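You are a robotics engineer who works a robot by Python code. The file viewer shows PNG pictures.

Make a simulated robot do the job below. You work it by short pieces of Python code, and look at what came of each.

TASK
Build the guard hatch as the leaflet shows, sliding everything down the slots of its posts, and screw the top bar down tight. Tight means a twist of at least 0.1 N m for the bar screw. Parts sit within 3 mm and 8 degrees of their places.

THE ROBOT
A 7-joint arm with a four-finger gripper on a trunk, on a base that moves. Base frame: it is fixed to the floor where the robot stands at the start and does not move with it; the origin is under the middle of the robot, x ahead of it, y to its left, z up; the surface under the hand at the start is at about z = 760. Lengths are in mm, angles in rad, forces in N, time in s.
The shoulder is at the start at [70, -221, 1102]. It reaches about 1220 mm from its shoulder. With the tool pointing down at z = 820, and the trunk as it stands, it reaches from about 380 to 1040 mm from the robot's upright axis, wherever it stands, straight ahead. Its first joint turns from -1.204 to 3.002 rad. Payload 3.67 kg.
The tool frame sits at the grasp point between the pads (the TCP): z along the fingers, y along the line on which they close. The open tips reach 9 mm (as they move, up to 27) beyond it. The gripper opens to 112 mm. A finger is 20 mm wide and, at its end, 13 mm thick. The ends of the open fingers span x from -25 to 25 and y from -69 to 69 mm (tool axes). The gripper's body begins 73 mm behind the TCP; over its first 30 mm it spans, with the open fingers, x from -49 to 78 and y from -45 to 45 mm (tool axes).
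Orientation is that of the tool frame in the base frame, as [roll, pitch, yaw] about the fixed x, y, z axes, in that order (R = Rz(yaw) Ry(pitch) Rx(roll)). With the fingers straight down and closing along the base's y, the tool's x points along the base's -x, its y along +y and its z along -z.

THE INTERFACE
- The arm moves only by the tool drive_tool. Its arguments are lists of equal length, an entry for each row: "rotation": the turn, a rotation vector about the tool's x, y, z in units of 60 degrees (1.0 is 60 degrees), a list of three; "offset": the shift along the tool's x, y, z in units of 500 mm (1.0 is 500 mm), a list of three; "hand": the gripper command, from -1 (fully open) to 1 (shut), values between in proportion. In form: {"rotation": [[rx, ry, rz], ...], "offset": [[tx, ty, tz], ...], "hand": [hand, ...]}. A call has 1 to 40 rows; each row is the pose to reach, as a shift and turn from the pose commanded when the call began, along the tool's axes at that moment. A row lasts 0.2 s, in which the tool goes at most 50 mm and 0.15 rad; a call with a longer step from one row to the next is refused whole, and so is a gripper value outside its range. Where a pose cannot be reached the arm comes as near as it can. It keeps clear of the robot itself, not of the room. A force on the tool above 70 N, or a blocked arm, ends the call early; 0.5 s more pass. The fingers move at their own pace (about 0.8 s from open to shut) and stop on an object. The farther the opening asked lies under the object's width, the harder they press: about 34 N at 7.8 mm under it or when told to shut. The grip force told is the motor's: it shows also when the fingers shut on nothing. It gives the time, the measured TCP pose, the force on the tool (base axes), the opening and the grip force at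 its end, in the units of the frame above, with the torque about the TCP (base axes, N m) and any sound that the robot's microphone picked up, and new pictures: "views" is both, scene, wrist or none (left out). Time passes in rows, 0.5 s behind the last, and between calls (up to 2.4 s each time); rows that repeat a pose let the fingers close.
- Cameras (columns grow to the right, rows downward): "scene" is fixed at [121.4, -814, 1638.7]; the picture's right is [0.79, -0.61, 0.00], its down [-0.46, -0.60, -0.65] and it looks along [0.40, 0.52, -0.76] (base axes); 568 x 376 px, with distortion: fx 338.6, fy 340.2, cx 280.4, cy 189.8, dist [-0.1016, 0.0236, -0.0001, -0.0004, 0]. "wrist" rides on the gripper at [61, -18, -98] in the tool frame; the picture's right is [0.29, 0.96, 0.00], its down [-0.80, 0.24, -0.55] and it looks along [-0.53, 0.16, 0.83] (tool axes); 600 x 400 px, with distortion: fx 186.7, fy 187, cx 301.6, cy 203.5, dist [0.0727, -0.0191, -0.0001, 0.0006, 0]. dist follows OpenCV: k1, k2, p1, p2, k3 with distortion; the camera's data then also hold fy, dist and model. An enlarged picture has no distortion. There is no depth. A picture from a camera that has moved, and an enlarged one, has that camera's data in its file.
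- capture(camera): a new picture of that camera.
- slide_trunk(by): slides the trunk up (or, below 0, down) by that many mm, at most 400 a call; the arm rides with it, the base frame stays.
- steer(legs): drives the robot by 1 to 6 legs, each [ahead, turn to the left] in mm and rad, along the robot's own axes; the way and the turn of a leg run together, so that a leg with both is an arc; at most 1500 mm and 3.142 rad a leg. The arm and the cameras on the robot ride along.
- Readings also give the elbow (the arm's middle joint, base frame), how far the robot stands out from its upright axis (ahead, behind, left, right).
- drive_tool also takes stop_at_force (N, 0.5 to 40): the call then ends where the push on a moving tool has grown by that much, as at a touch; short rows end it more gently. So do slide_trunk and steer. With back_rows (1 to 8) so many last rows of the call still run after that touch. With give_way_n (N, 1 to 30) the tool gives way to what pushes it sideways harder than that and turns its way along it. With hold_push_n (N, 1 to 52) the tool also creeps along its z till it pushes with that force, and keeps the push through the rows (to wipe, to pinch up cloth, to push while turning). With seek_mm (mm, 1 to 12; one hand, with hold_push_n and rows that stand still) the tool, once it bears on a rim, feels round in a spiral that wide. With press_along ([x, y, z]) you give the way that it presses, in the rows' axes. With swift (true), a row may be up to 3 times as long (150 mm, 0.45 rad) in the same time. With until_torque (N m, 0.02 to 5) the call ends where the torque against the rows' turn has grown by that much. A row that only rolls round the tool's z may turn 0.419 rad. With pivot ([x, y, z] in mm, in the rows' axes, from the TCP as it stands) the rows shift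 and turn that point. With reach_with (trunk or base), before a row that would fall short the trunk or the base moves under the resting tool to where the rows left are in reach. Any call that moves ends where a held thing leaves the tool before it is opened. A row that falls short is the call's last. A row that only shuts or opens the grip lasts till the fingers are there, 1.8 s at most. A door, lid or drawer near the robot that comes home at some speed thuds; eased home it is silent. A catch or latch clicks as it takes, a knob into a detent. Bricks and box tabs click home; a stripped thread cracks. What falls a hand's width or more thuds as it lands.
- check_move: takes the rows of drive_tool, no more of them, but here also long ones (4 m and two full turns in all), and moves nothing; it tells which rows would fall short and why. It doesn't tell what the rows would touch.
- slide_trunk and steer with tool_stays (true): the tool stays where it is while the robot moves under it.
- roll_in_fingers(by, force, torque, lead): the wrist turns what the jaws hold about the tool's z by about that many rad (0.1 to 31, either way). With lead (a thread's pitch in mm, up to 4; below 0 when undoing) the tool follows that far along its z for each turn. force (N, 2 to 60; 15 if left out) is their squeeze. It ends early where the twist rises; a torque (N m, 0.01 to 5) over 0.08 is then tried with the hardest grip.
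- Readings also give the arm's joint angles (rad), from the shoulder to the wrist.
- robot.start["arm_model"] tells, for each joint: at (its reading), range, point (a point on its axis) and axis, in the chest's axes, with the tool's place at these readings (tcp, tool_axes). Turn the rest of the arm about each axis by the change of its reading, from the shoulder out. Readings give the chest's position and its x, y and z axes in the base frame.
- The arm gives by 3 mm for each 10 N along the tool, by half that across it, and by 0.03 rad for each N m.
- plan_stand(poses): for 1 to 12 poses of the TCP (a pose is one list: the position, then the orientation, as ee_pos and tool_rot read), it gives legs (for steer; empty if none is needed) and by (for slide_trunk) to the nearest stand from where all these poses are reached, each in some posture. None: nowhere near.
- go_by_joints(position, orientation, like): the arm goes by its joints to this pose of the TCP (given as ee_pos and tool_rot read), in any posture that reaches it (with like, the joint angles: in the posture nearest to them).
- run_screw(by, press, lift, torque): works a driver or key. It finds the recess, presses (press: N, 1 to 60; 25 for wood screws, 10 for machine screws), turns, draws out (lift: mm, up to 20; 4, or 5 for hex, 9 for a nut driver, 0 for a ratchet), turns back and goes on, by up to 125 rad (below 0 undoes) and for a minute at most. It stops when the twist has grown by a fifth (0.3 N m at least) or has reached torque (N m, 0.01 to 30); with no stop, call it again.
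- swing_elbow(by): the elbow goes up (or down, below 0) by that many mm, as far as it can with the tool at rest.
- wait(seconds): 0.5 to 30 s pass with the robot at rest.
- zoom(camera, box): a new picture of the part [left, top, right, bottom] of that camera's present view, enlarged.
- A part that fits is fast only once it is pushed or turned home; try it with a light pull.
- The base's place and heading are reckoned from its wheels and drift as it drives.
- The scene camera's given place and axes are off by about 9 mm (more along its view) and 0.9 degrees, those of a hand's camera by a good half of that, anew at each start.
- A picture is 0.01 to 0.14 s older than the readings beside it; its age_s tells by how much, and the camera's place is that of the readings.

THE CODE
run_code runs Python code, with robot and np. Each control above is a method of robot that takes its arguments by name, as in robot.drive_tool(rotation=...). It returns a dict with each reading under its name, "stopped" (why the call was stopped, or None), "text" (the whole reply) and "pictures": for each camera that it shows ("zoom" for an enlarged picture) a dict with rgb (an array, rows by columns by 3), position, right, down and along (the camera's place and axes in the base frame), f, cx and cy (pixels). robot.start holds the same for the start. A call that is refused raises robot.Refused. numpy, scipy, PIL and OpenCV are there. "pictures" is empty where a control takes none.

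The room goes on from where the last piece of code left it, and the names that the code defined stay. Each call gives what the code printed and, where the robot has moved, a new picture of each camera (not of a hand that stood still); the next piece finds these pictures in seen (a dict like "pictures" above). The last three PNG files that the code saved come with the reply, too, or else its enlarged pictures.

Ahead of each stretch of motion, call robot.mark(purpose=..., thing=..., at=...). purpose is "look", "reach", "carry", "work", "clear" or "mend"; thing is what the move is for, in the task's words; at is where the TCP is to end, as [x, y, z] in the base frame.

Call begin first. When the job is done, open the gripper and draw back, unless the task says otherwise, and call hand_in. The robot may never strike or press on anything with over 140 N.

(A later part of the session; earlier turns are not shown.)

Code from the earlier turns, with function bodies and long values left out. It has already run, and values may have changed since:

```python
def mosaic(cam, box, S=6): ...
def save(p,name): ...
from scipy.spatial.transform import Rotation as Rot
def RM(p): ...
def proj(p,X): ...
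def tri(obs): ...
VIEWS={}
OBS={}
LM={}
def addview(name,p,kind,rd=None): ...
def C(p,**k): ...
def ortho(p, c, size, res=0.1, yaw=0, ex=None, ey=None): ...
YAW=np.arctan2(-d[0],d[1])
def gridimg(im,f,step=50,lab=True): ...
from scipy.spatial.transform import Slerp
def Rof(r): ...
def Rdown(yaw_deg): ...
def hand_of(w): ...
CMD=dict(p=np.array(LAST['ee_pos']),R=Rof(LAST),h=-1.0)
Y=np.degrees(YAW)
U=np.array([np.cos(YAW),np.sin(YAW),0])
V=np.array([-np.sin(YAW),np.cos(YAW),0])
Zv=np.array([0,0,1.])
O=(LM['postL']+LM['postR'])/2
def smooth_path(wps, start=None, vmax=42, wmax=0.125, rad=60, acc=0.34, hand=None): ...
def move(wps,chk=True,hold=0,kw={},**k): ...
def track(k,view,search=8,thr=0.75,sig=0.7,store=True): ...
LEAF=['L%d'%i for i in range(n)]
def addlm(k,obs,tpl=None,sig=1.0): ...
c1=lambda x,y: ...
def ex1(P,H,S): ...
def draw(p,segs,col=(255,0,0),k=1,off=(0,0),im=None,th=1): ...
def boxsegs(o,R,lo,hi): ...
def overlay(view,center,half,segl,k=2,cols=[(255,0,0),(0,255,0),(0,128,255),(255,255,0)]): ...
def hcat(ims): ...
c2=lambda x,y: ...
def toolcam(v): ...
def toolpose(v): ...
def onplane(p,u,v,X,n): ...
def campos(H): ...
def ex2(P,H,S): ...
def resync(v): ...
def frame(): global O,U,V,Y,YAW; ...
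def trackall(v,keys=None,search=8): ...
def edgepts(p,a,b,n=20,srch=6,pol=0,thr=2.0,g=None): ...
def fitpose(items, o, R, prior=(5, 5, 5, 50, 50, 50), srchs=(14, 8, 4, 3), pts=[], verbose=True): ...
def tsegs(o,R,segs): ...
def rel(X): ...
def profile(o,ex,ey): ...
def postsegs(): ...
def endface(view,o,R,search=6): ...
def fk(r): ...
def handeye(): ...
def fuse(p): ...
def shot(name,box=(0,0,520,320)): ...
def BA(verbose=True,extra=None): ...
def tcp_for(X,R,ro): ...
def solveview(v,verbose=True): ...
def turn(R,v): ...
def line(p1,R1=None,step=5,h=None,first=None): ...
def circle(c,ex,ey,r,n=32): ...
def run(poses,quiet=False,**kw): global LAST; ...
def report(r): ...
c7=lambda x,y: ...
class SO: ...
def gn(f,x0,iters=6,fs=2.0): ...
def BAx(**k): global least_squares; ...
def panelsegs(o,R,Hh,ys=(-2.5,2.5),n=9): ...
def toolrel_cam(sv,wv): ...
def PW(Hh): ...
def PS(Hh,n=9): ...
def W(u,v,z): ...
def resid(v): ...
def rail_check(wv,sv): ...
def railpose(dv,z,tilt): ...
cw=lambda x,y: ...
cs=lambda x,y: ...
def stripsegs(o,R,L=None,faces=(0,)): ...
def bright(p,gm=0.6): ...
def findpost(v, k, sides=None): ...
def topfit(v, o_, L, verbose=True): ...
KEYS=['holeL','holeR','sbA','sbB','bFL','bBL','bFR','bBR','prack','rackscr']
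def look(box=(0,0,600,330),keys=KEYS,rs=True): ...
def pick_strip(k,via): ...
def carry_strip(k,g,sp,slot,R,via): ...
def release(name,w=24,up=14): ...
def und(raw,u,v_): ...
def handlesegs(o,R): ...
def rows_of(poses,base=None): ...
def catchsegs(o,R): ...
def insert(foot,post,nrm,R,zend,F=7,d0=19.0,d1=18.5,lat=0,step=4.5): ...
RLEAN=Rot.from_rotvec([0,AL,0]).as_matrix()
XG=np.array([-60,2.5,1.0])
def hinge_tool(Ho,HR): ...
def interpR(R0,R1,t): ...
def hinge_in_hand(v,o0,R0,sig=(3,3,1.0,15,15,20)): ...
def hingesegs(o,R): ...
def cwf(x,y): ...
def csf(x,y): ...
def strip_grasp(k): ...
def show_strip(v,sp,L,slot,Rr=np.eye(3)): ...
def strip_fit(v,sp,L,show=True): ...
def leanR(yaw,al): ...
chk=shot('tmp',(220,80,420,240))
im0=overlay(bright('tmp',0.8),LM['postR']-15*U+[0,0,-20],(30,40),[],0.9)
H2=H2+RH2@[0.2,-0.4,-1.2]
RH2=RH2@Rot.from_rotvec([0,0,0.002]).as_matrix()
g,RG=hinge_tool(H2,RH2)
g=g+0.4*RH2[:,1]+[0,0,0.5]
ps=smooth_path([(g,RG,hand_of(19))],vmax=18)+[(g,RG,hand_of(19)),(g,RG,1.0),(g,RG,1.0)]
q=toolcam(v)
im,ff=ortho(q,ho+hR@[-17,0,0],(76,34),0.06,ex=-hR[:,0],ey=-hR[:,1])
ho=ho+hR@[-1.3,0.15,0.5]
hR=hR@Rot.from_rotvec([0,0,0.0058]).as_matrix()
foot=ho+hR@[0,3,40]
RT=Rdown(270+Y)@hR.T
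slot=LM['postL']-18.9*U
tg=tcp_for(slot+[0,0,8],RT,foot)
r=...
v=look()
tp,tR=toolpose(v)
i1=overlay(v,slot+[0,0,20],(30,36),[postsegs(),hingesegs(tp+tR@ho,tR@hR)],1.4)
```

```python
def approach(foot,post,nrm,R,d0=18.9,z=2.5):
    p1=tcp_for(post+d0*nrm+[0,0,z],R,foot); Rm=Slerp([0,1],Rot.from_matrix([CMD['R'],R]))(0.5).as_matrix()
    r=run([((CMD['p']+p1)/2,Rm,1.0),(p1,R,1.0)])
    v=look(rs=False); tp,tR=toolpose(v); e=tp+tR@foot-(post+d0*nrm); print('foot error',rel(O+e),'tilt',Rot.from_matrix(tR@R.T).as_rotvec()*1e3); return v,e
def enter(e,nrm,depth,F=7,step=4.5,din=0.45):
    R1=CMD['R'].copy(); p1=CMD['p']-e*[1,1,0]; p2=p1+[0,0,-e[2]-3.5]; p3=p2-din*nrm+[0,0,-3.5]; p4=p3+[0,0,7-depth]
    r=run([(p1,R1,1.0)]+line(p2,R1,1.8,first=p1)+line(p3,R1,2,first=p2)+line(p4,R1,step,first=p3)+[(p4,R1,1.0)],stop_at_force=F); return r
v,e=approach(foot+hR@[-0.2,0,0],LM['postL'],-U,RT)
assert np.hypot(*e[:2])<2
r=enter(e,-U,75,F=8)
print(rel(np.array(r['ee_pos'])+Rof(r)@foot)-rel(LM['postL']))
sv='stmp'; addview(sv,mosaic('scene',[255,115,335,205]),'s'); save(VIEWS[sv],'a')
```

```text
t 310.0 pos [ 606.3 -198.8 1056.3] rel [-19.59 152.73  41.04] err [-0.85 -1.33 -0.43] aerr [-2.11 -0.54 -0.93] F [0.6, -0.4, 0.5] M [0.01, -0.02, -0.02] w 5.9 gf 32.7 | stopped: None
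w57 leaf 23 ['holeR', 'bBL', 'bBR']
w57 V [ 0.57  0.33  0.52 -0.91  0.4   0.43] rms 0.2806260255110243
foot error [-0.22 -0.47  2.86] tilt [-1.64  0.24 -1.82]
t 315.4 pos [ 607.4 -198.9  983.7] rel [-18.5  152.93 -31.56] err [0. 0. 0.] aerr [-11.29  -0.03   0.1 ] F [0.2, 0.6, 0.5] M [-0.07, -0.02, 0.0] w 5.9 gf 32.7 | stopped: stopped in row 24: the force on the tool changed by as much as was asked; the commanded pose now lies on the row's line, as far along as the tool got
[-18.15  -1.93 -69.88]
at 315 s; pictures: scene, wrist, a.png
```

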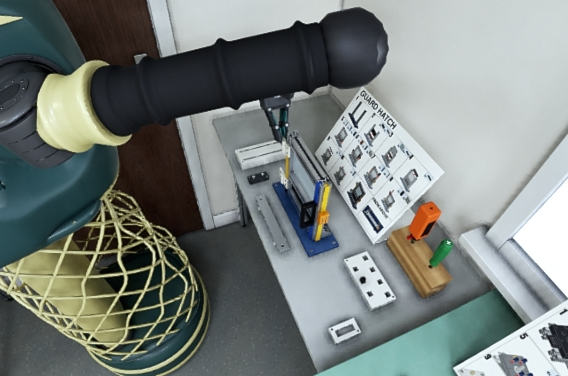

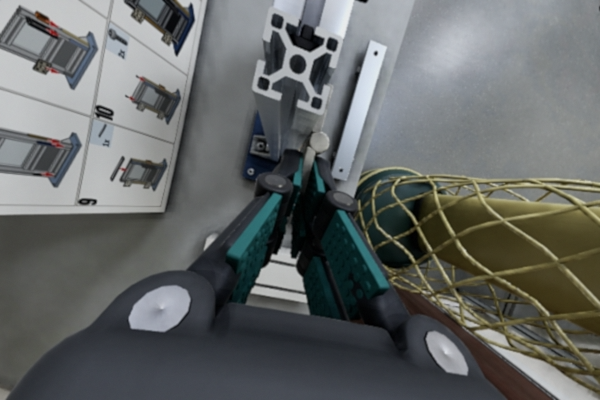

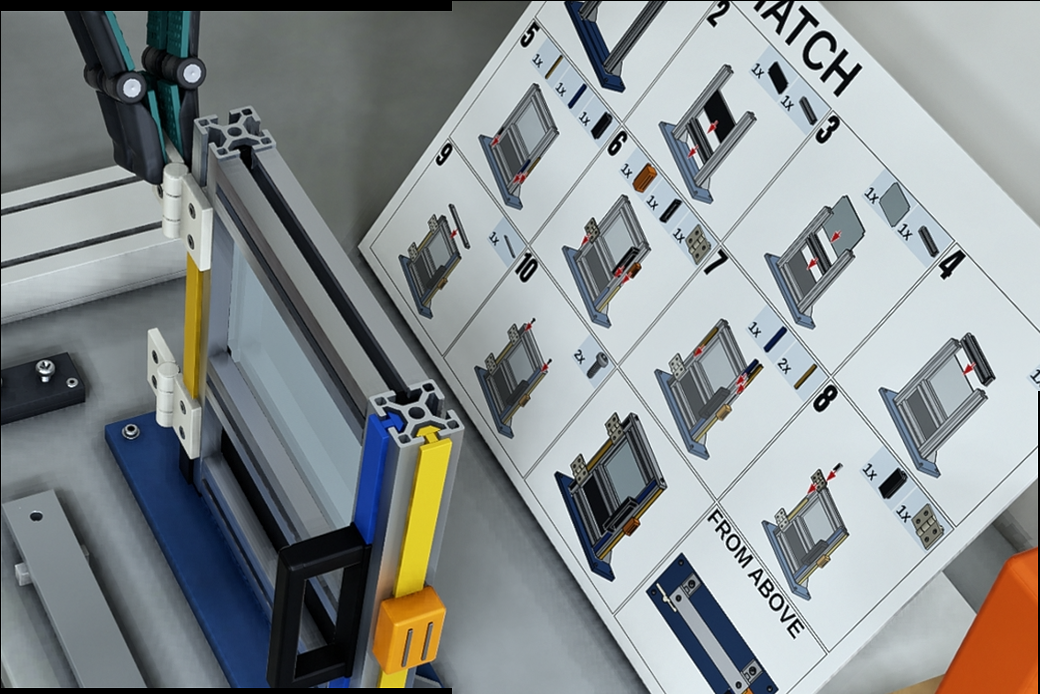

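```python
v=look(rs=False); print(findpost(v,'postL')); track('postL',v,4,0.55,1.5); so=BAx(verbose=[v]); RS=Rdown(180+Y); RO=Rdown(270+Y)
robot.mark(purpose='clear',thing='upper hinge',at=(CMD['p']+[0,0,80]).tolist())
p0=CMD['p'].copy(); R0=CMD['R'].copy()
ps=[(p0,R0,hand_of(19))]*2+smooth_path([(p0-45*R0[:,2],R0,hand_of(20)),(W(-22,175,1070),interpR(R0,RO,0.3),hand_of(22))],start=(p0,R0,hand_of(19)),vmax=40,rad=20)
r=run(ps)
g,sp,v0=pick_strip('K1',[(W(-15,100,1100),interpR(RO,RS,0.15),hand_of(24)),(W(10,-190,1080),interpR(RO,RS,0.8),hand_of(24))])
slot=LM['postL']-18.9*U
v=carry_strip('K1',g,sp,slot,RS,lambda tg:[(W(-25,-190,tg[2]+22),RS)])
def strip_fit(v,sp,L,show=True):
    q=bright(toolcam(v),0.7); q.pop('sm',None)
    segs=[((0,0.5,L),(0,6,L),5,0),((0,6.9,L*0.6),(0,6.9,L-1.5),6,0),((-11.5,-2.2,0),(-11.5,2.2,0),5,0)]
    o,R=fitpose([(q,segs)],sp.copy(),np.eye(3),prior=(2,0.15,0.05,30,30,5),srchs=(10,6,4))
    tp,tR=toolpose(v); wo=tp+tR@o
    if show: save(overlay(bright(v,0.6),wo+tR@R@[0,0,L/2],(18,26),[postsegs(),stripsegs(wo,tR@R,L)],1.8),'a')
    print('top',o,'foot',o+R@[0,0,L]); return o,R
o_,R_=strip_fit(v,sp,30)
```

```text
w58 leaf 14 ['holeL', 'holeR', 'bBL']
w58 V [ 0.18 -0.01  0.27  2.23 -1.23 -1.79] rms 0.294569946879796
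(array([ 0.01, -0.09,  0.  ]), 0.7270717620849609)
H [ 4.12 -2.8   1.37 -7.87 -9.01 -6.77] S [  4.99   4.7    1.44   0.96   7.86 -19.52] cam [ 65.45 -14.95 -94.44]
w58 [ 0.03 -0.17  0.32  2.03 -1.27 -1.88] n 18 rms 0.21 {}
held []
dx 0.0 sdH [0.15 0.37 0.58 0.35 0.38 0.44]
frame [ 584.41 -351.3  1015.9 ] -15.445 189.96
t 317.9 pos [ 610.1 -176.5 1069.2] rel [-21.79 175.33  53.3 ] err [ 0.29  0.26 -0.8 ] aerr [-10.2    3.37   2.93] F [0.3, 0.4, -0.2] M [0.02, 0.02, -0.02] w 22.1 gf 0.0 | stopped: None
t 322.9 pos [ 550.  -632.   847.2] rel [  41.59 -279.73 -168.7 ] err [-0.83  0.16  4.2 ] aerr [-13.09   3.65  -5.02] F [0.3, 0.6, -0.1] M [0.01, 0.04, -0.05] w 23.8 gf 0.1 | stopped: None
w59 leaf 12 ['bFR', 'bBR', 'rackscr']
w59 V [ 0.66  0.21  0.66  0.53 -0.76 -0.63] rms 0.19002475278607334
resync dp [0.47 0.04 5.62] da [-11.67   2.2   -4.2 ]
t 325.5 pos [ 550.1 -631.5  805.8] rel [  41.56 -279.22 -210.1 ] err [-0.73  0.66 -1.2 ] aerr [-1.54  0.42  6.98] F [0.0, 4.6, 1.7] M [0.14, -0.04, 0.07] w 14.2 gf 33.4 | stopped: None
   mean force : [-0.38, 0.21, 0.58]
w60 leaf 4 ['bFR', 'bBR', 'rackscr']
w60 V [ 0.26 -0.29 -0.23 -0.59 -0.49 -1.39] rms 0.1521096606632686
in hand [-9.42  0.65 13.19]
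t 329.3 pos [ 580.3 -252.8 1065. ] rel [-30.19  93.85  49.1 ] err [-2.13 -0.69 -2.08] aerr [ 3.46 -0.95  2.98] F [-0.3, 0.2, 0.2] M [0.0, 0.03, -0.05] w 14.2 gf 33.3 | stopped: None
w61 leaf 16 ['holeL', 'holeR', 'sbA', 'sbB', 'bFL', 'prack']
w61 V [ 0.62  0.02  0.84 -0.81  0.38  1.47] rms 0.23521996667428002
resync dp [-1.17 -1.92 -0.62] da [2.15 1.01 3.76]
foot [-0.68 -2.05  7.37] elbow [338.5, -656.3, 1391.5]
fit [-0.24 -0.01  0.   -3.42 -7.09  0.09] res [(5, 0.0), (6, -0.0), (5, -0.0)]
top [-9.66 -0.11 13.19] foot [-9.88 -0.   43.18]
at 329 s; pictures: scene, wrist, a.png
```

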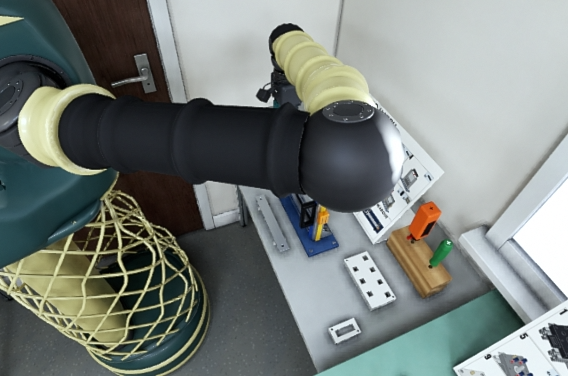

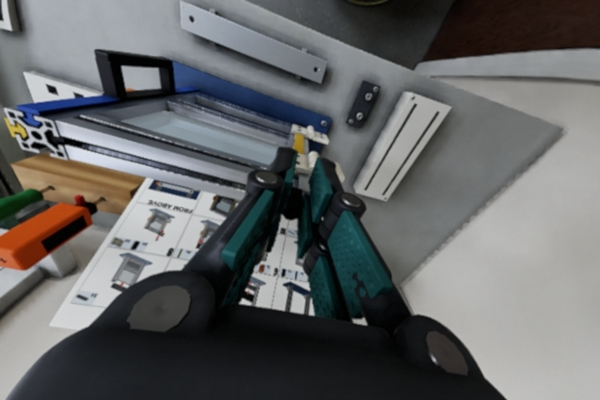

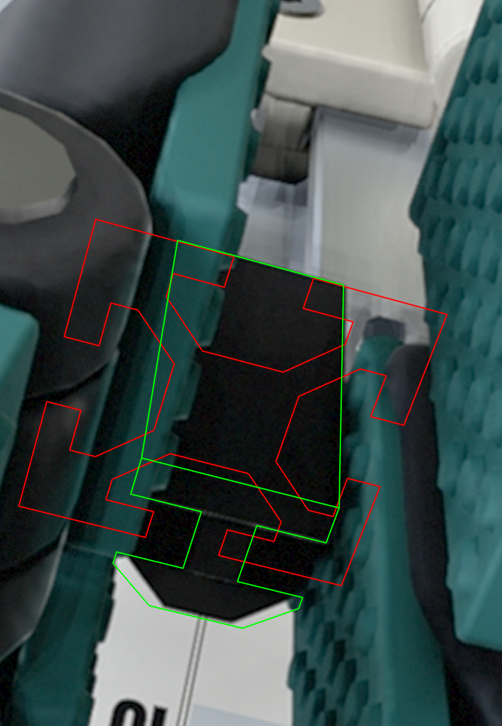

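```python
foot=np.array([-9.55,0,42.6])
v,e=approach(foot,LM['postL'],-U,RS,d0=18.8)
assert np.hypot(*e[:2])<2
r=enter(e,-U,15.0,F=6,step=3)
print(rel(np.array(r['ee_pos'])+Rof(r)@foot)-rel(LM['postL']))
# the top bar
hz=(LM['holeL']+LM['holeR'])/2; print(rel(LM['holeL']),rel(LM['holeR']),np.linalg.norm(LM['holeL']-LM['holeR']))
im,ff=ortho(C('w50'),hz,(240,60),0.15,YAW); save(gridimg(im,0),'a'); print(im.shape)
save(hcat([overlay('w6',LM['holeR']+30*V,(50,40),[],0.7),overlay('s0',LM['holeR']+20*V,(45,45),[],3)]),'b')
```

```text
t 330.1 pos [ 581.9 -251.4 1061.6] rel [-29.02  95.62  45.7 ] err [-0.48  0.8   0.61] aerr [ 1.54 -0.42  2.98] F [-0.2, 0.2, 0.5] M [-0.02, 0.03, -0.03] w 14.2 gf 34.0 | stopped: None
w62 leaf 15 ['holeL', 'holeR', 'sbA', 'sbB', 'bFL', 'prack']
w62 V [ 0.42  0.42 -0.42 -0.22  1.31  0.84] rms 0.2305271391084874
foot error [-0.02  0.02  3.08] tilt [2.2  0.9  3.59]
t 332.5 pos [ 581.7 -252.6 1043.6] rel [-28.89  94.41  27.7 ] err [-1.12 -0.26  0.69] aerr [ 1.42 -4.55 -5.01] F [1.3, -0.3, 0.3] M [0.0, -0.02, 0.01] w 14.2 gf 33.6 | stopped: None
[-19.17  -0.51 -14.85]
[-104.92   94.65 -238.93] [-104.9   -95.27 -238.89] 189.92239120850056
(401, 1601, 3)
at 333 s; pictures: scene, wrist, a.png, b.png
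```

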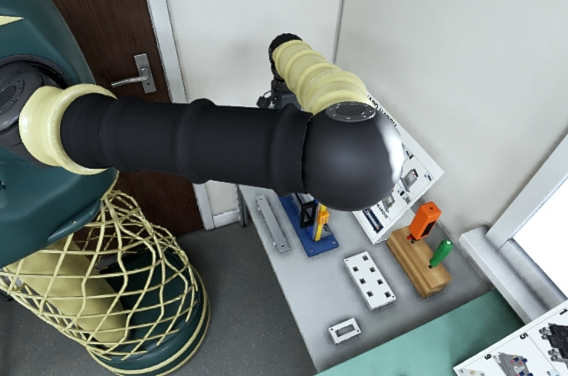

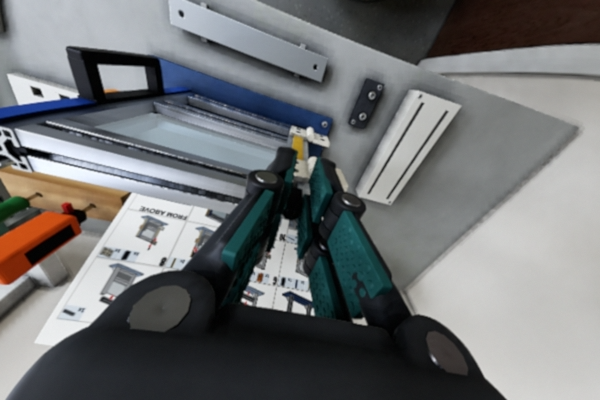

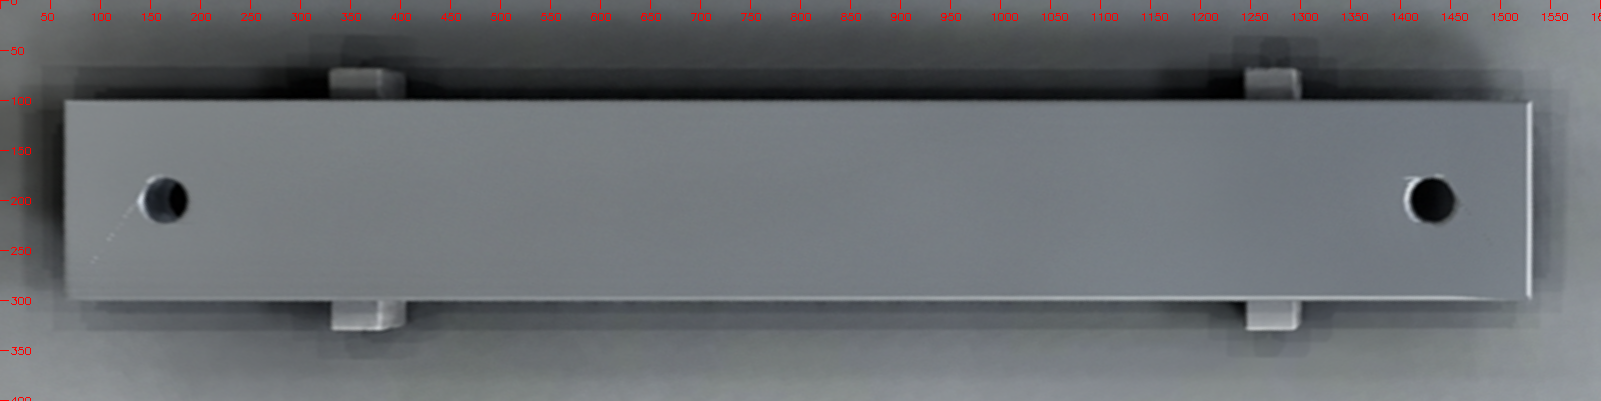

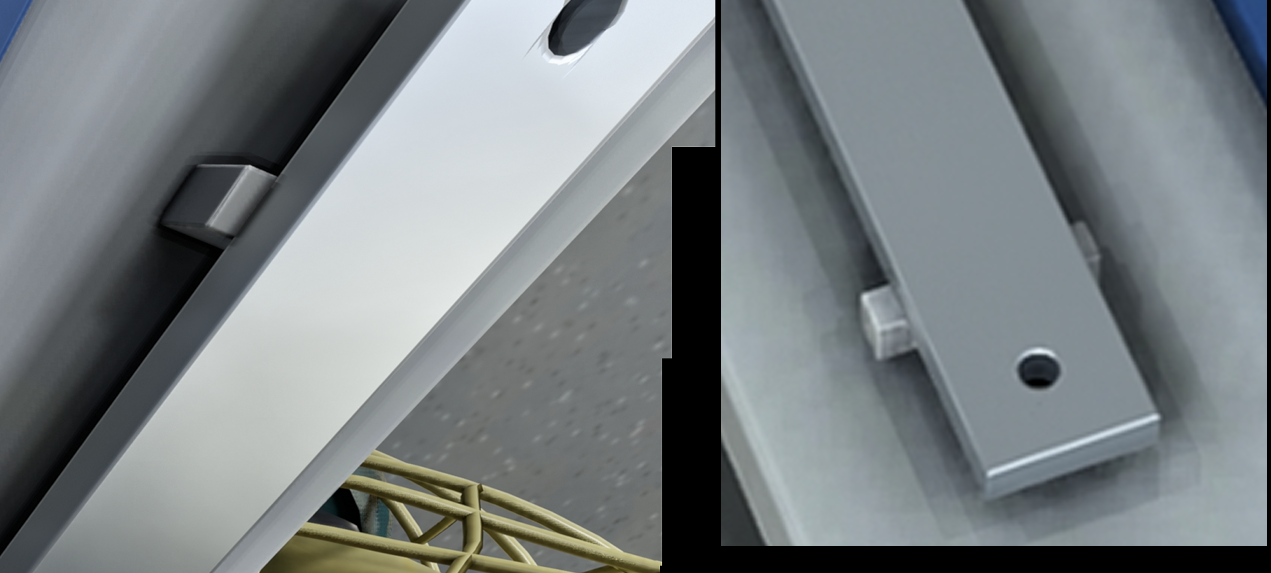

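```python
pts=np.array([LM[k] for k in LEAF if sum((vv,k) in OBS for vv in VIEWS)>2]); c0=pts.mean(0); n_=np.linalg.svd(pts-c0)[2][2]
lx=-V-n_*np.dot(-V,n_); lx/=np.linalg.norm(lx); ly=np.cross(n_,lx); ly*=-np.sign(ly[2])
X=onplane(C('w10'),290/.35,200/.35,c0,n_)
i1=ortho(C('w10'),X,(75,60),0.09,ex=lx,ey=ly)[0]
X2=onplane(C('w4'),590*2,165*2,c0,n_)
i2=ortho(C('w6'),X2+ly*-10,(80,95),0.12,ex=lx,ey=ly)[0]; i3=ortho(C('w4'),X2,(80,95),0.12,ex=lx,ey=ly)[0]
save(hcat([i1,i3]),'a')
ims=[ortho(bright(vv,0.7),(LM['holeL']+LM['holeR'])/2+15*U+[0,0,-8],(240,30),0.15,ex=V,ey=-Zv)[0] for vv in('w6','w58','w46')]
save(np.vstack([gridimg(i,0) for i in ims]),'b')
```

```text
at 333 s; pictures: a.png, b.png
```

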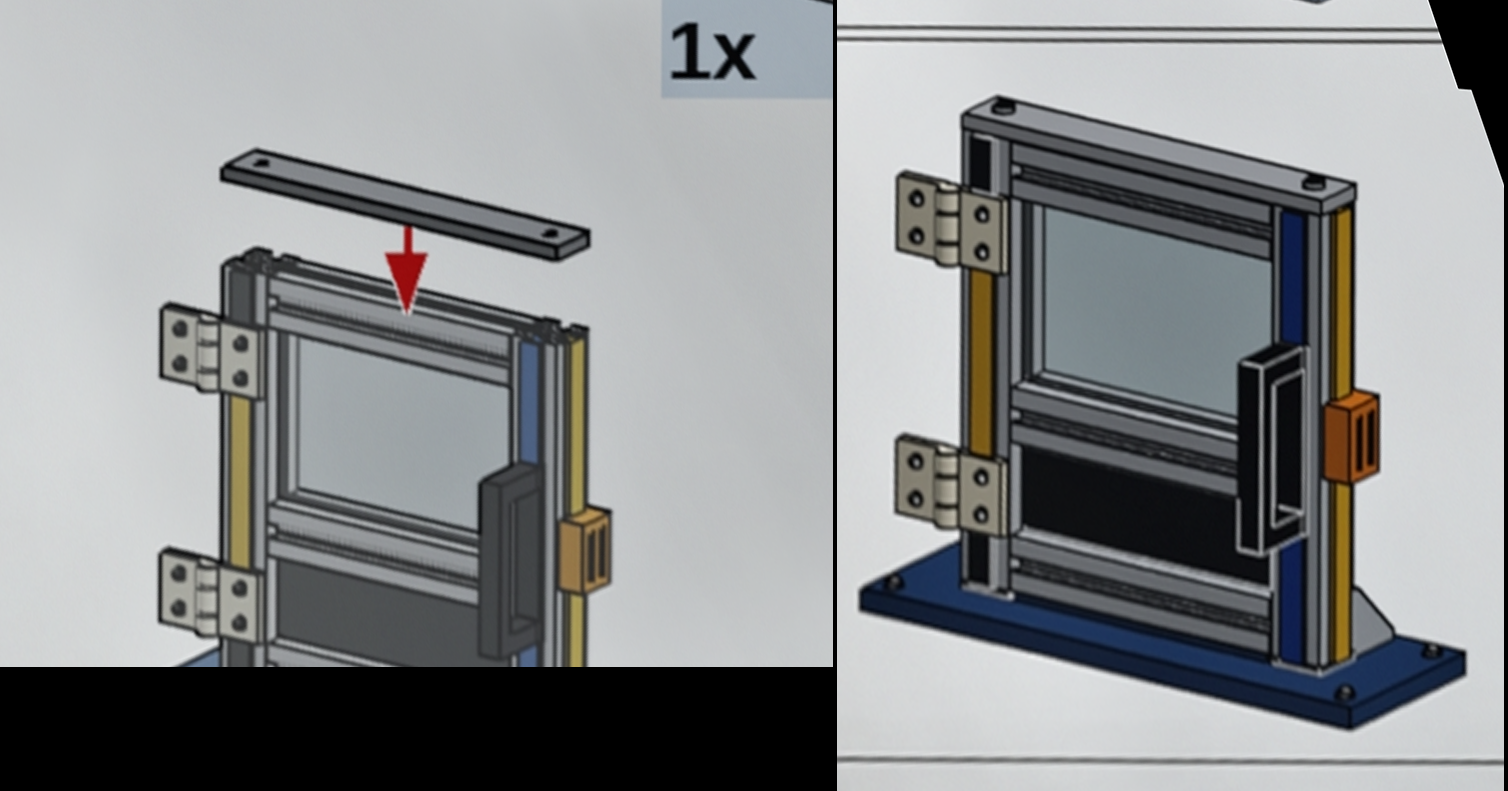

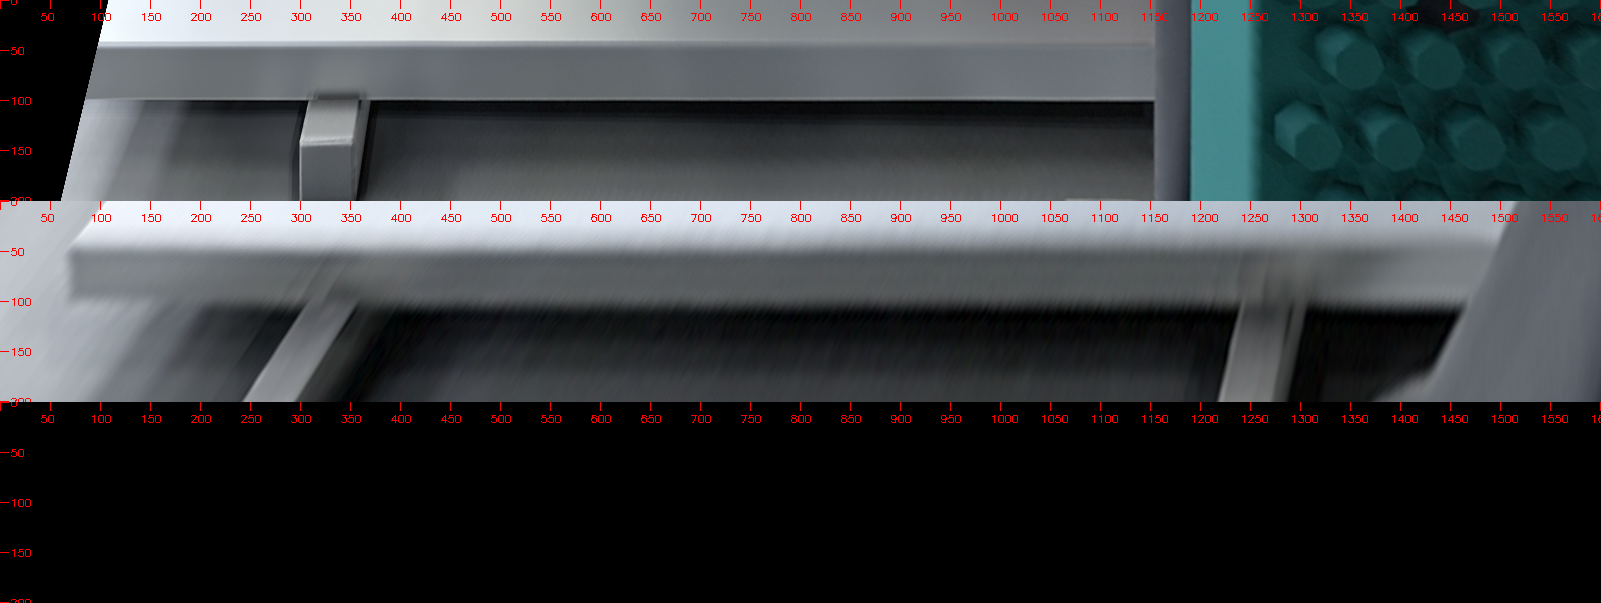

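```python
import inspect
print(CMD, KEYS)
print({k:np.round(rel(v),1) for k,v in LM.items()})
```

```text
{'p': array([ 582.82, -252.34, 1042.91]), 'R': array([[-0.96,  0.27,  0.  ],
       [ 0.27,  0.96,  0.  ],
       [ 0.  ,  0.  , -1.  ]]), 'h': 1.0} ['holeL', 'holeR', 'sbA', 'sbB', 'bFL', 'bBL', 'bFR', 'bBR', 'prack', 'rackscr']
{'postR': array([  0., -95.,   0.]), 'postL': array([ 0., 95., -0.]), 'bFR': array([ -32.9, -138.1, -240.7]), 'bBR': array([  43.1, -138.1, -240.7]), 'bFL': array([ -32.9,  137.9, -240.7]), 'bBL': array([  43.1,  137.9, -240.7]), 'holeR': array([-104.9,  -95.3, -238.9]), 'holeL': array([-104.9,   94.7, -238.9]), 'scr1': array([ -95.9,  195.5, -236.7]), 'scr2': array([ -63.7,  195.4, -236.7]), 'green': array([ 227.3, -334.4,  -60.7]), 'rackscr': array([  48.1, -208. , -237.1]), 'prack': array([-113.9,  262.9, -223.3]), 'leafBL': array([ 158.8,  238.8, -252.4]), 'L0': array([300.7, 158.6,  -3.5]), 'L1': array([302. ,  74.3,  -0.8]), 'L2': array([298.1,  37.3,  -6.8]), 'L3': array([297.7, 194.6,  -8.9]), 'L4': array([298.5, 109.9,  -6.9]), 'L5': array([ 238.7, -136. , -107.6]), 'L6': array([ 184.6, -164.8, -201. ]), 'L7': array([ 174. ,  -80.8, -220.3]), 'L8': array([ 240.5,  -78.8, -105.1]), 'L9': array([ 240.6,  139.1, -107.3]), 'L10': array([282.2, 159.6, -35.7]), 'L11': array([284.6, -79.1, -28.6]), 'L12': array([246.5,  21.3, -95.7]), 'L13': array([ 236. ,  -37.4, -113. ]), 'L14': array([ 198.2,  120.2, -180.6]), 'L15': array([ 275.4, -134.6,  -51.5]), 'L16': array([261.2, 168.6, -71.9]), 'L17': array([ 199.8, -120.1, -175.1]), 'L18': array([ 241.4,   93.4, -105.3]), 'L19': array([259.7, 212.7, -75.2]), 'L20': array([ 170.4,   10.7, -227.6]), 'L21': array([ 198.3,   -2.4, -179.1]), 'L22': array([ 223.4,  101.4, -136.8]), 'L23': array([271.6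,  88.3, -53. ]), 'L24': array([ 200.5,  -82.7, -174.4]), 'L25': array([ 231.4, -107.2, -120.8]), 'L26': array([ 193.5,  -41.7, -186.9]), 'L27': array([265.8, -10.3, -61.8]), 'L28': array([ 202.7,   38.4, -172. ]), 'L29': array([ 188.7,  192.9, -197.9]), 'L30': array([ 225.2,   60.7, -133.2]), 'L31': array([ 169.8,  201.2, -230.8]), 'L32': array([ 169.3,  101.4, -230.5]), 'L33': array([ 286.1, -172.2,  -32.7]), 'L34': array([ 187.6,   68.2, -198.5]), 'L35': array([ 239.8, -169.4, -105.4]), 'L36': array([ 197.9,  152.3, -181.4]), 'L37': array([ 166.2,  157.9, -236.5]), 'L38': array([284.5, -23.3, -29.2]), 'L39': array([ 213.9,  205.5, -154.2]), 'L40': array([ 255.5, -100.6,  -78.8]), 'L41': array([ 218.1,    0.6, -144.8]), 'L42': array([253.4,  51.5, -84. ]), 'L43': array([252.9, -43.1, -84.2]), 'L44': array([257. , 104.6, -78.4]), 'L45': array([ 165.6,   56. , -236.4]), 'L46': array([ 241.8,  179. , -105.6]), 'L47': array([ 169.3,  -48.7, -228.7]), 'L48': array([ 215. , -105.6, -149. ]), 'L49': array([ 220.6,  170. , -142.3]), 'L50': array([ 254.7, -143.6,  -79.7]), 'L51': array([281.5, 126.7, -36.3]), 'L52': array([ 212.1,  -44.7, -154.7]), 'L53': array([ 204.5, -169.6, -172.7]), 'sbA': array([ -50.9,  185.9, -243.3]), 'sbB': array([-108.9,  203.9, -243.3]), 'prack2': array([  74. ,  327. , -223.2]), 'pin1': array([  11. ,  485.2, -217. ]), 'clA': array([  58.7,  318.6, -132.2]), 'clB': array([ -98.7,  318.9, -132.1]), 'raA': array([ -73.4,  547.1, -228.1]), 'raB': array([-102.8,  547.3, -228.1]), 'bkF': array([ -98.9,  275.2, -184.2]), 'bkB': array([  59.1,  275.2, -184.2])}
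at 333 s; pictures: none, as the robot has not moved
```

```python
r=release('black strip')
v=look()
print(v)
save(overlay(v,W(-15,95,1010),60,[postsegs()],6),'a')
```

```text
t 334.3 pos [ 581.9 -250.9 1057.2] rel [-29.15  96.1   41.3 ] err [-0.92  1.44  0.29] aerr [ 1.42 -4.55 -5.01] F [-0.4, 0.1, -0.2] M [-0.01, 0.02, 0.02] w 24.2 gf 0.1 | stopped: None
w63 leaf 21 ['holeL', 'holeR', 'sbA', 'sbB', 'bFL', 'prack']
w63 V [-0.54 -0.21  0.36 -0.04 -0.02  0.25] rms 0.21411665072670735
resync dp [-0.23 -0.08  0.84] da [ 1.76 -4.66 -4.48]
w63
at 334 s; pictures: scene, wrist, 3418_zoom.png, 3419_zoom.png, 3420_zoom.png
```

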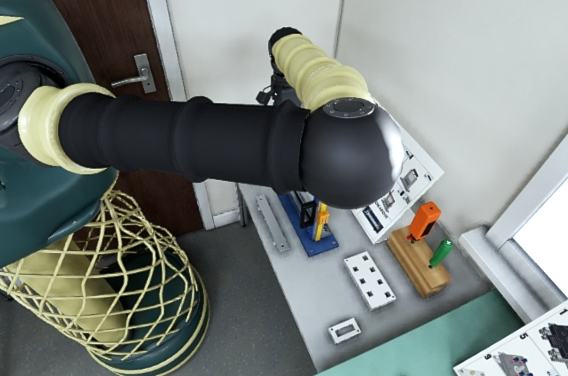

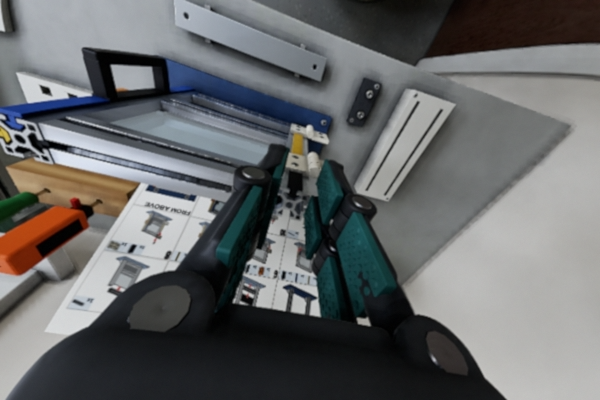

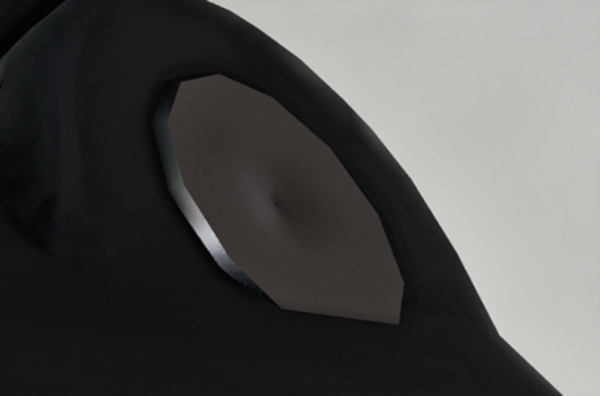

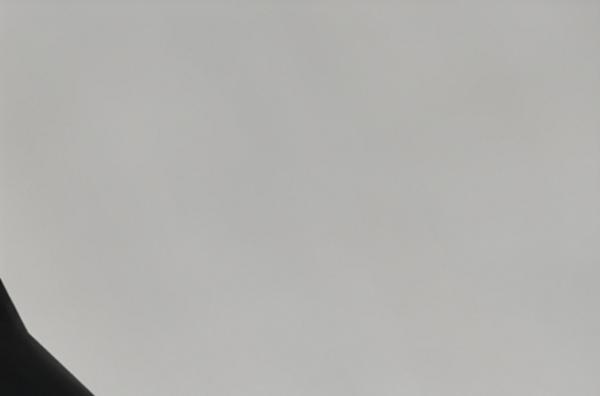

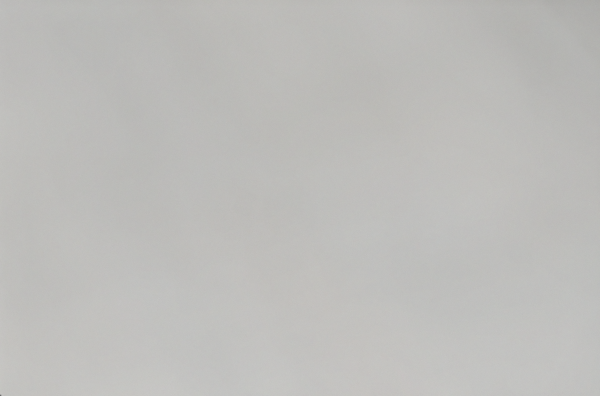

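```python
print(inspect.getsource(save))
import os; print(os.getcwd(), [f for f in os.listdir('.') if not f[0].isdigit()][:30])
im=overlay(v,W(-15,95,1010),45,[postsegs()],3)
im2=overlay(v,W(-15,95,1010),45,[],3)
print(im.shape)
save(hcat([bright(im),bright(im2)]),'a')
```

```text
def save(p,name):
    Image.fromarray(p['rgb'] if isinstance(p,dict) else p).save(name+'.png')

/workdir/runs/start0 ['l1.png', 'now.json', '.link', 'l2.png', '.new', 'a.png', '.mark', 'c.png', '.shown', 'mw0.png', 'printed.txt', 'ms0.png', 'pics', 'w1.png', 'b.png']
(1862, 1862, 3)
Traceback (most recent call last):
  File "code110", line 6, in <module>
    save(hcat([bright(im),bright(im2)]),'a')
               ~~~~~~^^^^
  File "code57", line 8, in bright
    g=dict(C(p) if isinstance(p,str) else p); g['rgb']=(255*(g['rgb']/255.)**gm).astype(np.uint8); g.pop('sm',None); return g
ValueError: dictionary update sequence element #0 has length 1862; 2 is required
at 334 s; pictures: none, as the robot has not moved
```

```python
b=bright(v)
im=overlay(b,W(-15,95,1010),40,[postsegs()],1)
im2=overlay(b,W(-15,95,1010),40,[],1)
save(hcat([im,im2]),'a'); print(im.shape)
```

```text
(551, 551, 3)
at 334 s; pictures: a.png
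```

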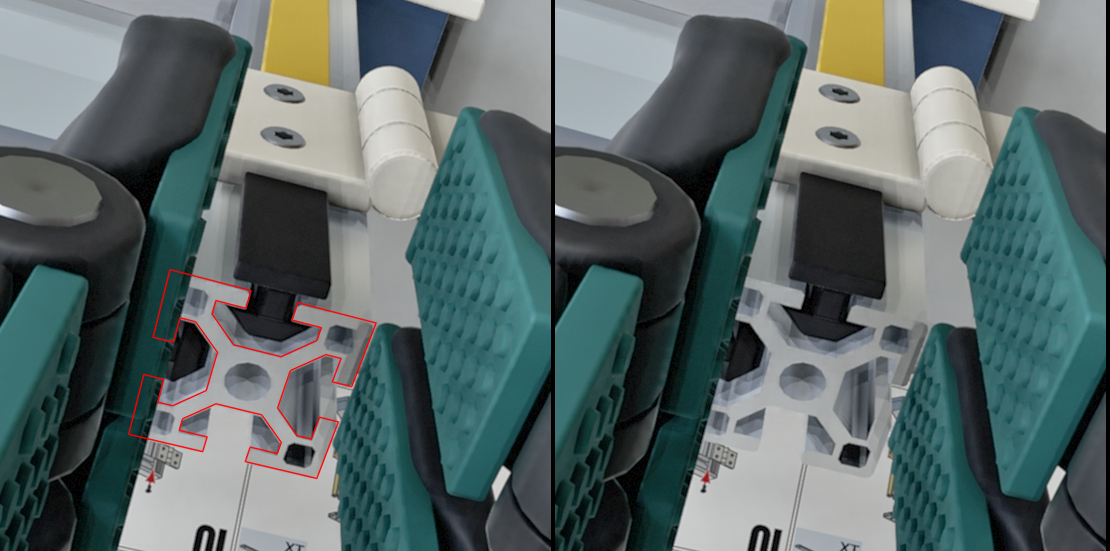

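```python
VV=[k for k in globals() if k.isupper() and isinstance(globals()[k],dict)]
print(VV)
mid=(LM['scr1']+LM['scr2'])/2
ims=[]
for vw in ['w63','w62','w61','w50','w44','w34','w28','w23','w15','w8','w7']:
    try:
        p=C(vw); d=mid-p['position']; print(vw,np.round(rel(p['position'])),np.round(np.linalg.norm(d)),np.round(proj(p,mid)[0]),p['rgb'].shape)
        im,f=ortho(bright(vw),mid,80,0.2,np.radians(Y) if abs(Y)>3 else Y)
        ims.append(im)
    except Exception as e: print(vw,e)
save(np.vstack([hcat(ims[:4]),hcat(ims[4:8])]),'a'); print(Y)
```

```text
['MW0', 'MS0', 'G0', 'VIEWS', 'OBS', 'LM', 'CAL', 'LAST', 'CMD', 'W1', 'S1', 'TPL', 'G1', 'W2', 'W3', 'W4', 'S4', 'AM', 'W5', 'S5', 'W6', 'W7', 'W8', 'W9', 'S9', 'W10', 'W11', 'S11', 'W12', 'S12', 'W13', 'S13', 'W14', 'S14', 'W15', 'W16', 'S16', 'W17', 'S17', 'W18', 'W19', 'S19', 'W20', 'D', 'ST', 'STL', 'W21', 'W22', 'W23', 'S23', 'W24', 'W25']
w63 [-94.  80. 136.] 390.0 [2187.  646.] (2291, 3580, 3)
w62 [-94.  80. 140.] 395.0 [2182.  654.] (2291, 3580, 3)
w61 [-94.  78. 145.] 400.0 [2183.  657.] (2291, 3580, 3)
w50 [ -94. -109.  179.] 515.0 [2632.  818.] (2291, 3580, 3)
w44 [-95.  79. 209.] 461.0 [2130.  627.] (2291, 3580, 3)
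w34 [-111. -113.  206.] 540.0 [2568.  835.] (2291, 3580, 3)
w28 [ -94. -110.  179.] 516.0 [2635.  815.] (2291, 3580, 3)
w23 [-91.  79. 144.] 398.0 [2192.  640.] (2291, 3418, 3)
w15 [-65. 301.  41.] 297.0 [1305.  180.] (2291, 3418, 3)
w8 [-66. 258. -87.] 163.0 [1240.   66.] (1977, 2963, 3)
w7 [-67. 261.  13.] 258.0 [1488.  248.] (2291, 3580, 3)
-15.445407649010082
at 334 s; pictures: a.png
```

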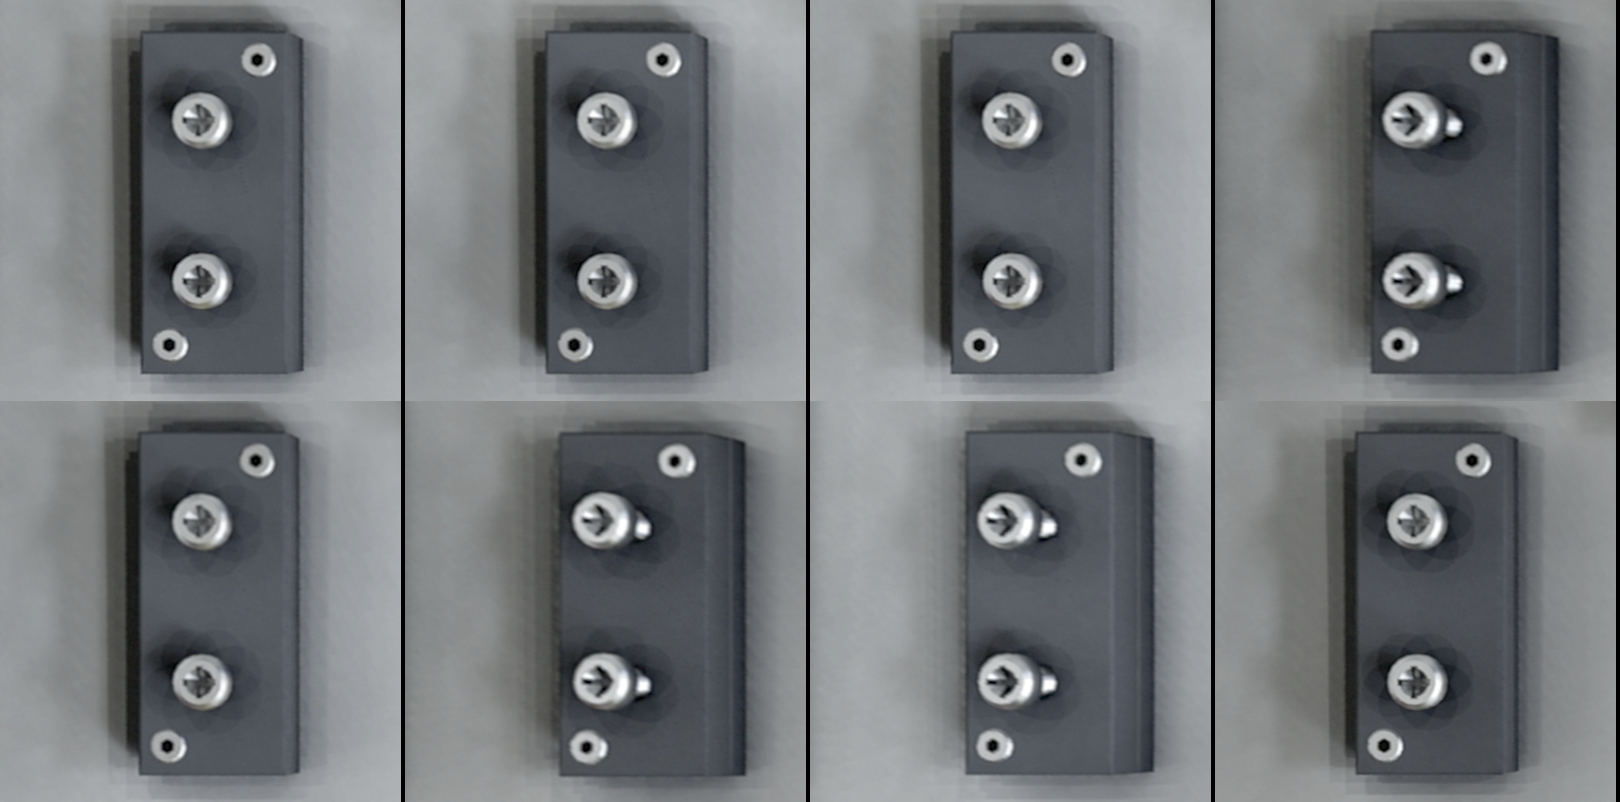

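```python
ims=[];FS={}
mid2=mid+[0,0,4]
for vw in ['w63','w50','w34','w15','w7','w8']:
    im,f=ortho(bright(vw),mid2,(30,56),0.075,np.radians(Y)); FS[vw]=f
    ims.append(gridimg(im,0))
print(im.shape)
save(hcat(ims[:3]),'a'); save(hcat(ims[3:]),'b')
```

```text
(747, 401, 3)
at 334 s; pictures: a.png, b.png
```

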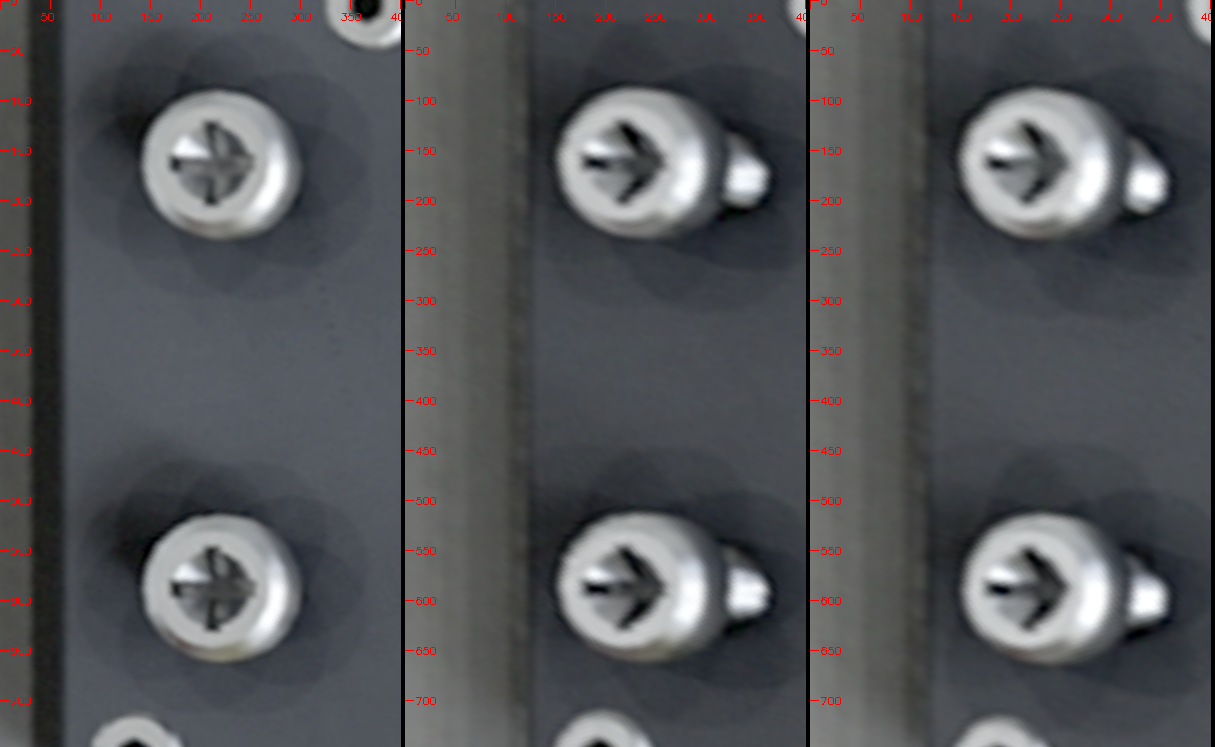

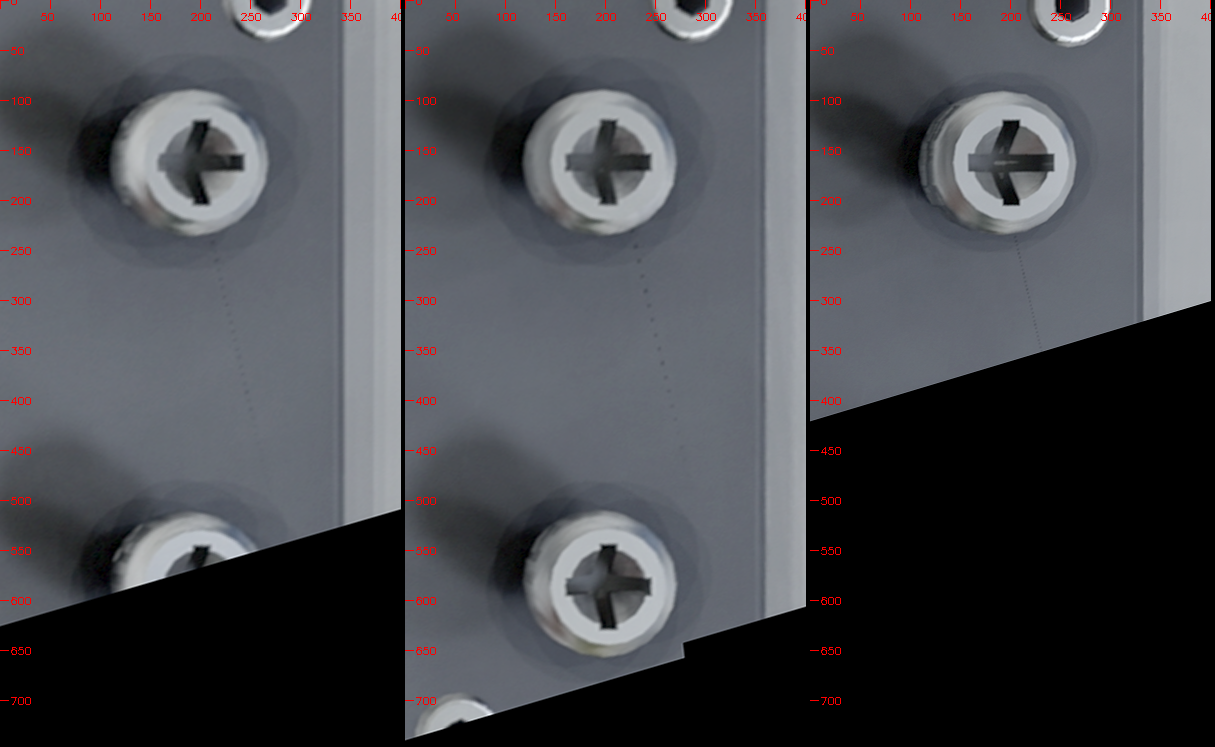

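```python
def tri_o(obs):
    o=[]
    for vw,x,y in obs:
        X=FS[vw](x,y); u_,v_=proj(C(vw),X)[0]; o.append((C(vw),u_,v_))
    return tri(o)
t2=tri_o([('w63',211,163),('w50',218.5,161.5),('w34',217,161.5),('w15',201,162),('w7',203,162),('w8',200.5,162)])
t1=tri_o([('w63',212,588),('w50',218.5,587.5),('w34',217.5,588),('w7',203,586.5)])
print(t2,t1)
g=lambda t: t[0] if isinstance(t,tuple) else t
LM['scr1']=g(t1);LM['scr2']=g(t2); print(rel(LM['scr1']),rel(LM['scr2']))
# driver views
Dc=np.array([742,-650,900.])
ims=[]
for vw in VIEWS:
    p=C(vw)
    q=proj(p,Dc)[0]; H_,W_=p['rgb'].shape[:2]
    if 0<q[0]<W_ and 0<q[1]<H_ and (RM(p)@(Dc-p['position']))[2]>0: print(vw,np.round(rel(p['position'])),np.round(np.linalg.norm(Dc-p['position'])),np.round(q),p['f'],p['rgb'].shape)
print(rel(Dc))
```

```text
(array([ 574.72, -146.4 ,  782.09]), [np.float64(0.05338089477846665), np.float64(0.07883764019798342), np.float64(0.10284905617866111), np.float64(0.050270001120068034), np.float64(0.0424534770805876), np.float64(0.03578042120369324)]) (array([ 543.88, -137.9 ,  782.07]), [np.float64(0.019745364798623783), np.float64(0.024776892183673006), np.float64(0.032001609500694965), np.float64(0.03355958734953556)])
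[ -95.9   194.9  -233.82] [ -63.9   194.92 -233.8 ]
w0 [-23. -93. 279.] 494.0 [553. 855.] 1120.1999999999998 (1924, 2877, 3)
s0 [-319. -574.  619.] 975.0 [1372.  932.] 2031.6000000000001 (1907, 2082, 3)
s1 [-319. -574.  619.] 975.0 [1372.  964.] 2031.6000000000001 (1939, 2082, 3)
s4 [-319. -574.  619.] 975.0 [969. 875.] 2031.6000000000001 (1004, 1048, 3)
s9 [-319. -574.  619.] 975.0 [908. 816.] 2031.6000000000001 (1007, 1050, 3)
s16 [-319. -574.  619.] 975.0 [908. 878.] 2031.6000000000001 (1008, 1052, 3)
s17 [-319. -574.  619.] 975.0 [908. 878.] 2031.6000000000001 (1008, 1052, 3)
w23 [-91.  79. 144.] 526.0 [ 501. 1323.] 1120.1999999999998 (2291, 3418, 3)
w26 [ -22. -256.  -44.] 263.0 [1462. 2150.] 1120.1999999999998 (2291, 3580, 3)
w28 [ -94. -110.  179.] 459.0 [1189. 1384.] 1120.1999999999998 (2291, 3580, 3)
w29 [  21. -234.  -14.] 235.0 [1410. 1830.] 1120.1999999999998 (2291, 3580, 3)
w30 [  21. -236.  -52.] 220.0 [ 363. 1816.] 1120.1999999999998 (1926, 2550, 3)
w32 [-131. -393.   -8.] 406.0 [1953. 2169.] 1120.1999999999998 (2291, 3580, 3)
w34 [-111. -113.  206.] 489.0 [1234. 1371.] 1120.1999999999998 (2291, 3580, 3)
w35 [-111. -109.  200.] 485.0 [1221. 1383.] 1120.1999999999998 (2291, 3580, 3)
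s38 [-319. -574.  619.] 975.0 [799. 604.] 2031.6000000000001 (706, 1054, 3)
stmp [-319. -574.  619.] 975.0 [1010.  689.] 2031.6000000000001 (694, 1040, 3)
w42 [  24. -274.  -12.] 234.0 [1645. 1858.] 1120.1999999999998 (2291, 3580, 3)
w43 [  22. -274.  -51.] 221.0 [ 621. 1852.] 1120.1999999999998 (1926, 2550, 3)
w44 [-95.  79. 209.] 564.0 [ 674. 1215.] 1120.1999999999998 (2291, 3580, 3)
w45 [  22. -311.  -14.] 242.0 [1836. 1891.] 1120.1999999999998 (2291, 3580, 3)
w46 [  21. -317.  -52.] 231.0 [ 886. 1890.] 1120.1999999999998 (1926, 2550, 3)
w48 [  22. -357.  -46.] 247.0 [2096. 2133.] 1120.1999999999998 (2291, 3580, 3)
w50 [ -94. -109.  179.] 460.0 [1190. 1395.] 1120.1999999999998 (2291, 3580, 3)
w51 [ -96. -109.  170.] 456.0 [1167. 1398.] 1120.1999999999998 (2291, 3580, 3)
w52 [ -97. -112.  172.] 457.0 [1180. 1398.] 1120.1999999999998 (2291, 3580, 3)
w53 [ -97. -112.  169.] 456.0 [1176. 1402.] 1120.1999999999998 (2291, 3580, 3)
w61 [-94.  78. 145.] 528.0 [ 493. 1327.] 1120.1999999999998 (2291, 3580, 3)
w62 [-94.  80. 140.] 526.0 [ 469. 1334.] 1120.1999999999998 (2291, 3580, 3)
w63 [-94.  80. 136.] 525.0 [ 470. 1346.] 1120.1999999999998 (2291, 3580, 3)
[ 231.45 -245.94 -115.9 ]
at 334 s; pictures: none, as the robot has not moved
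```

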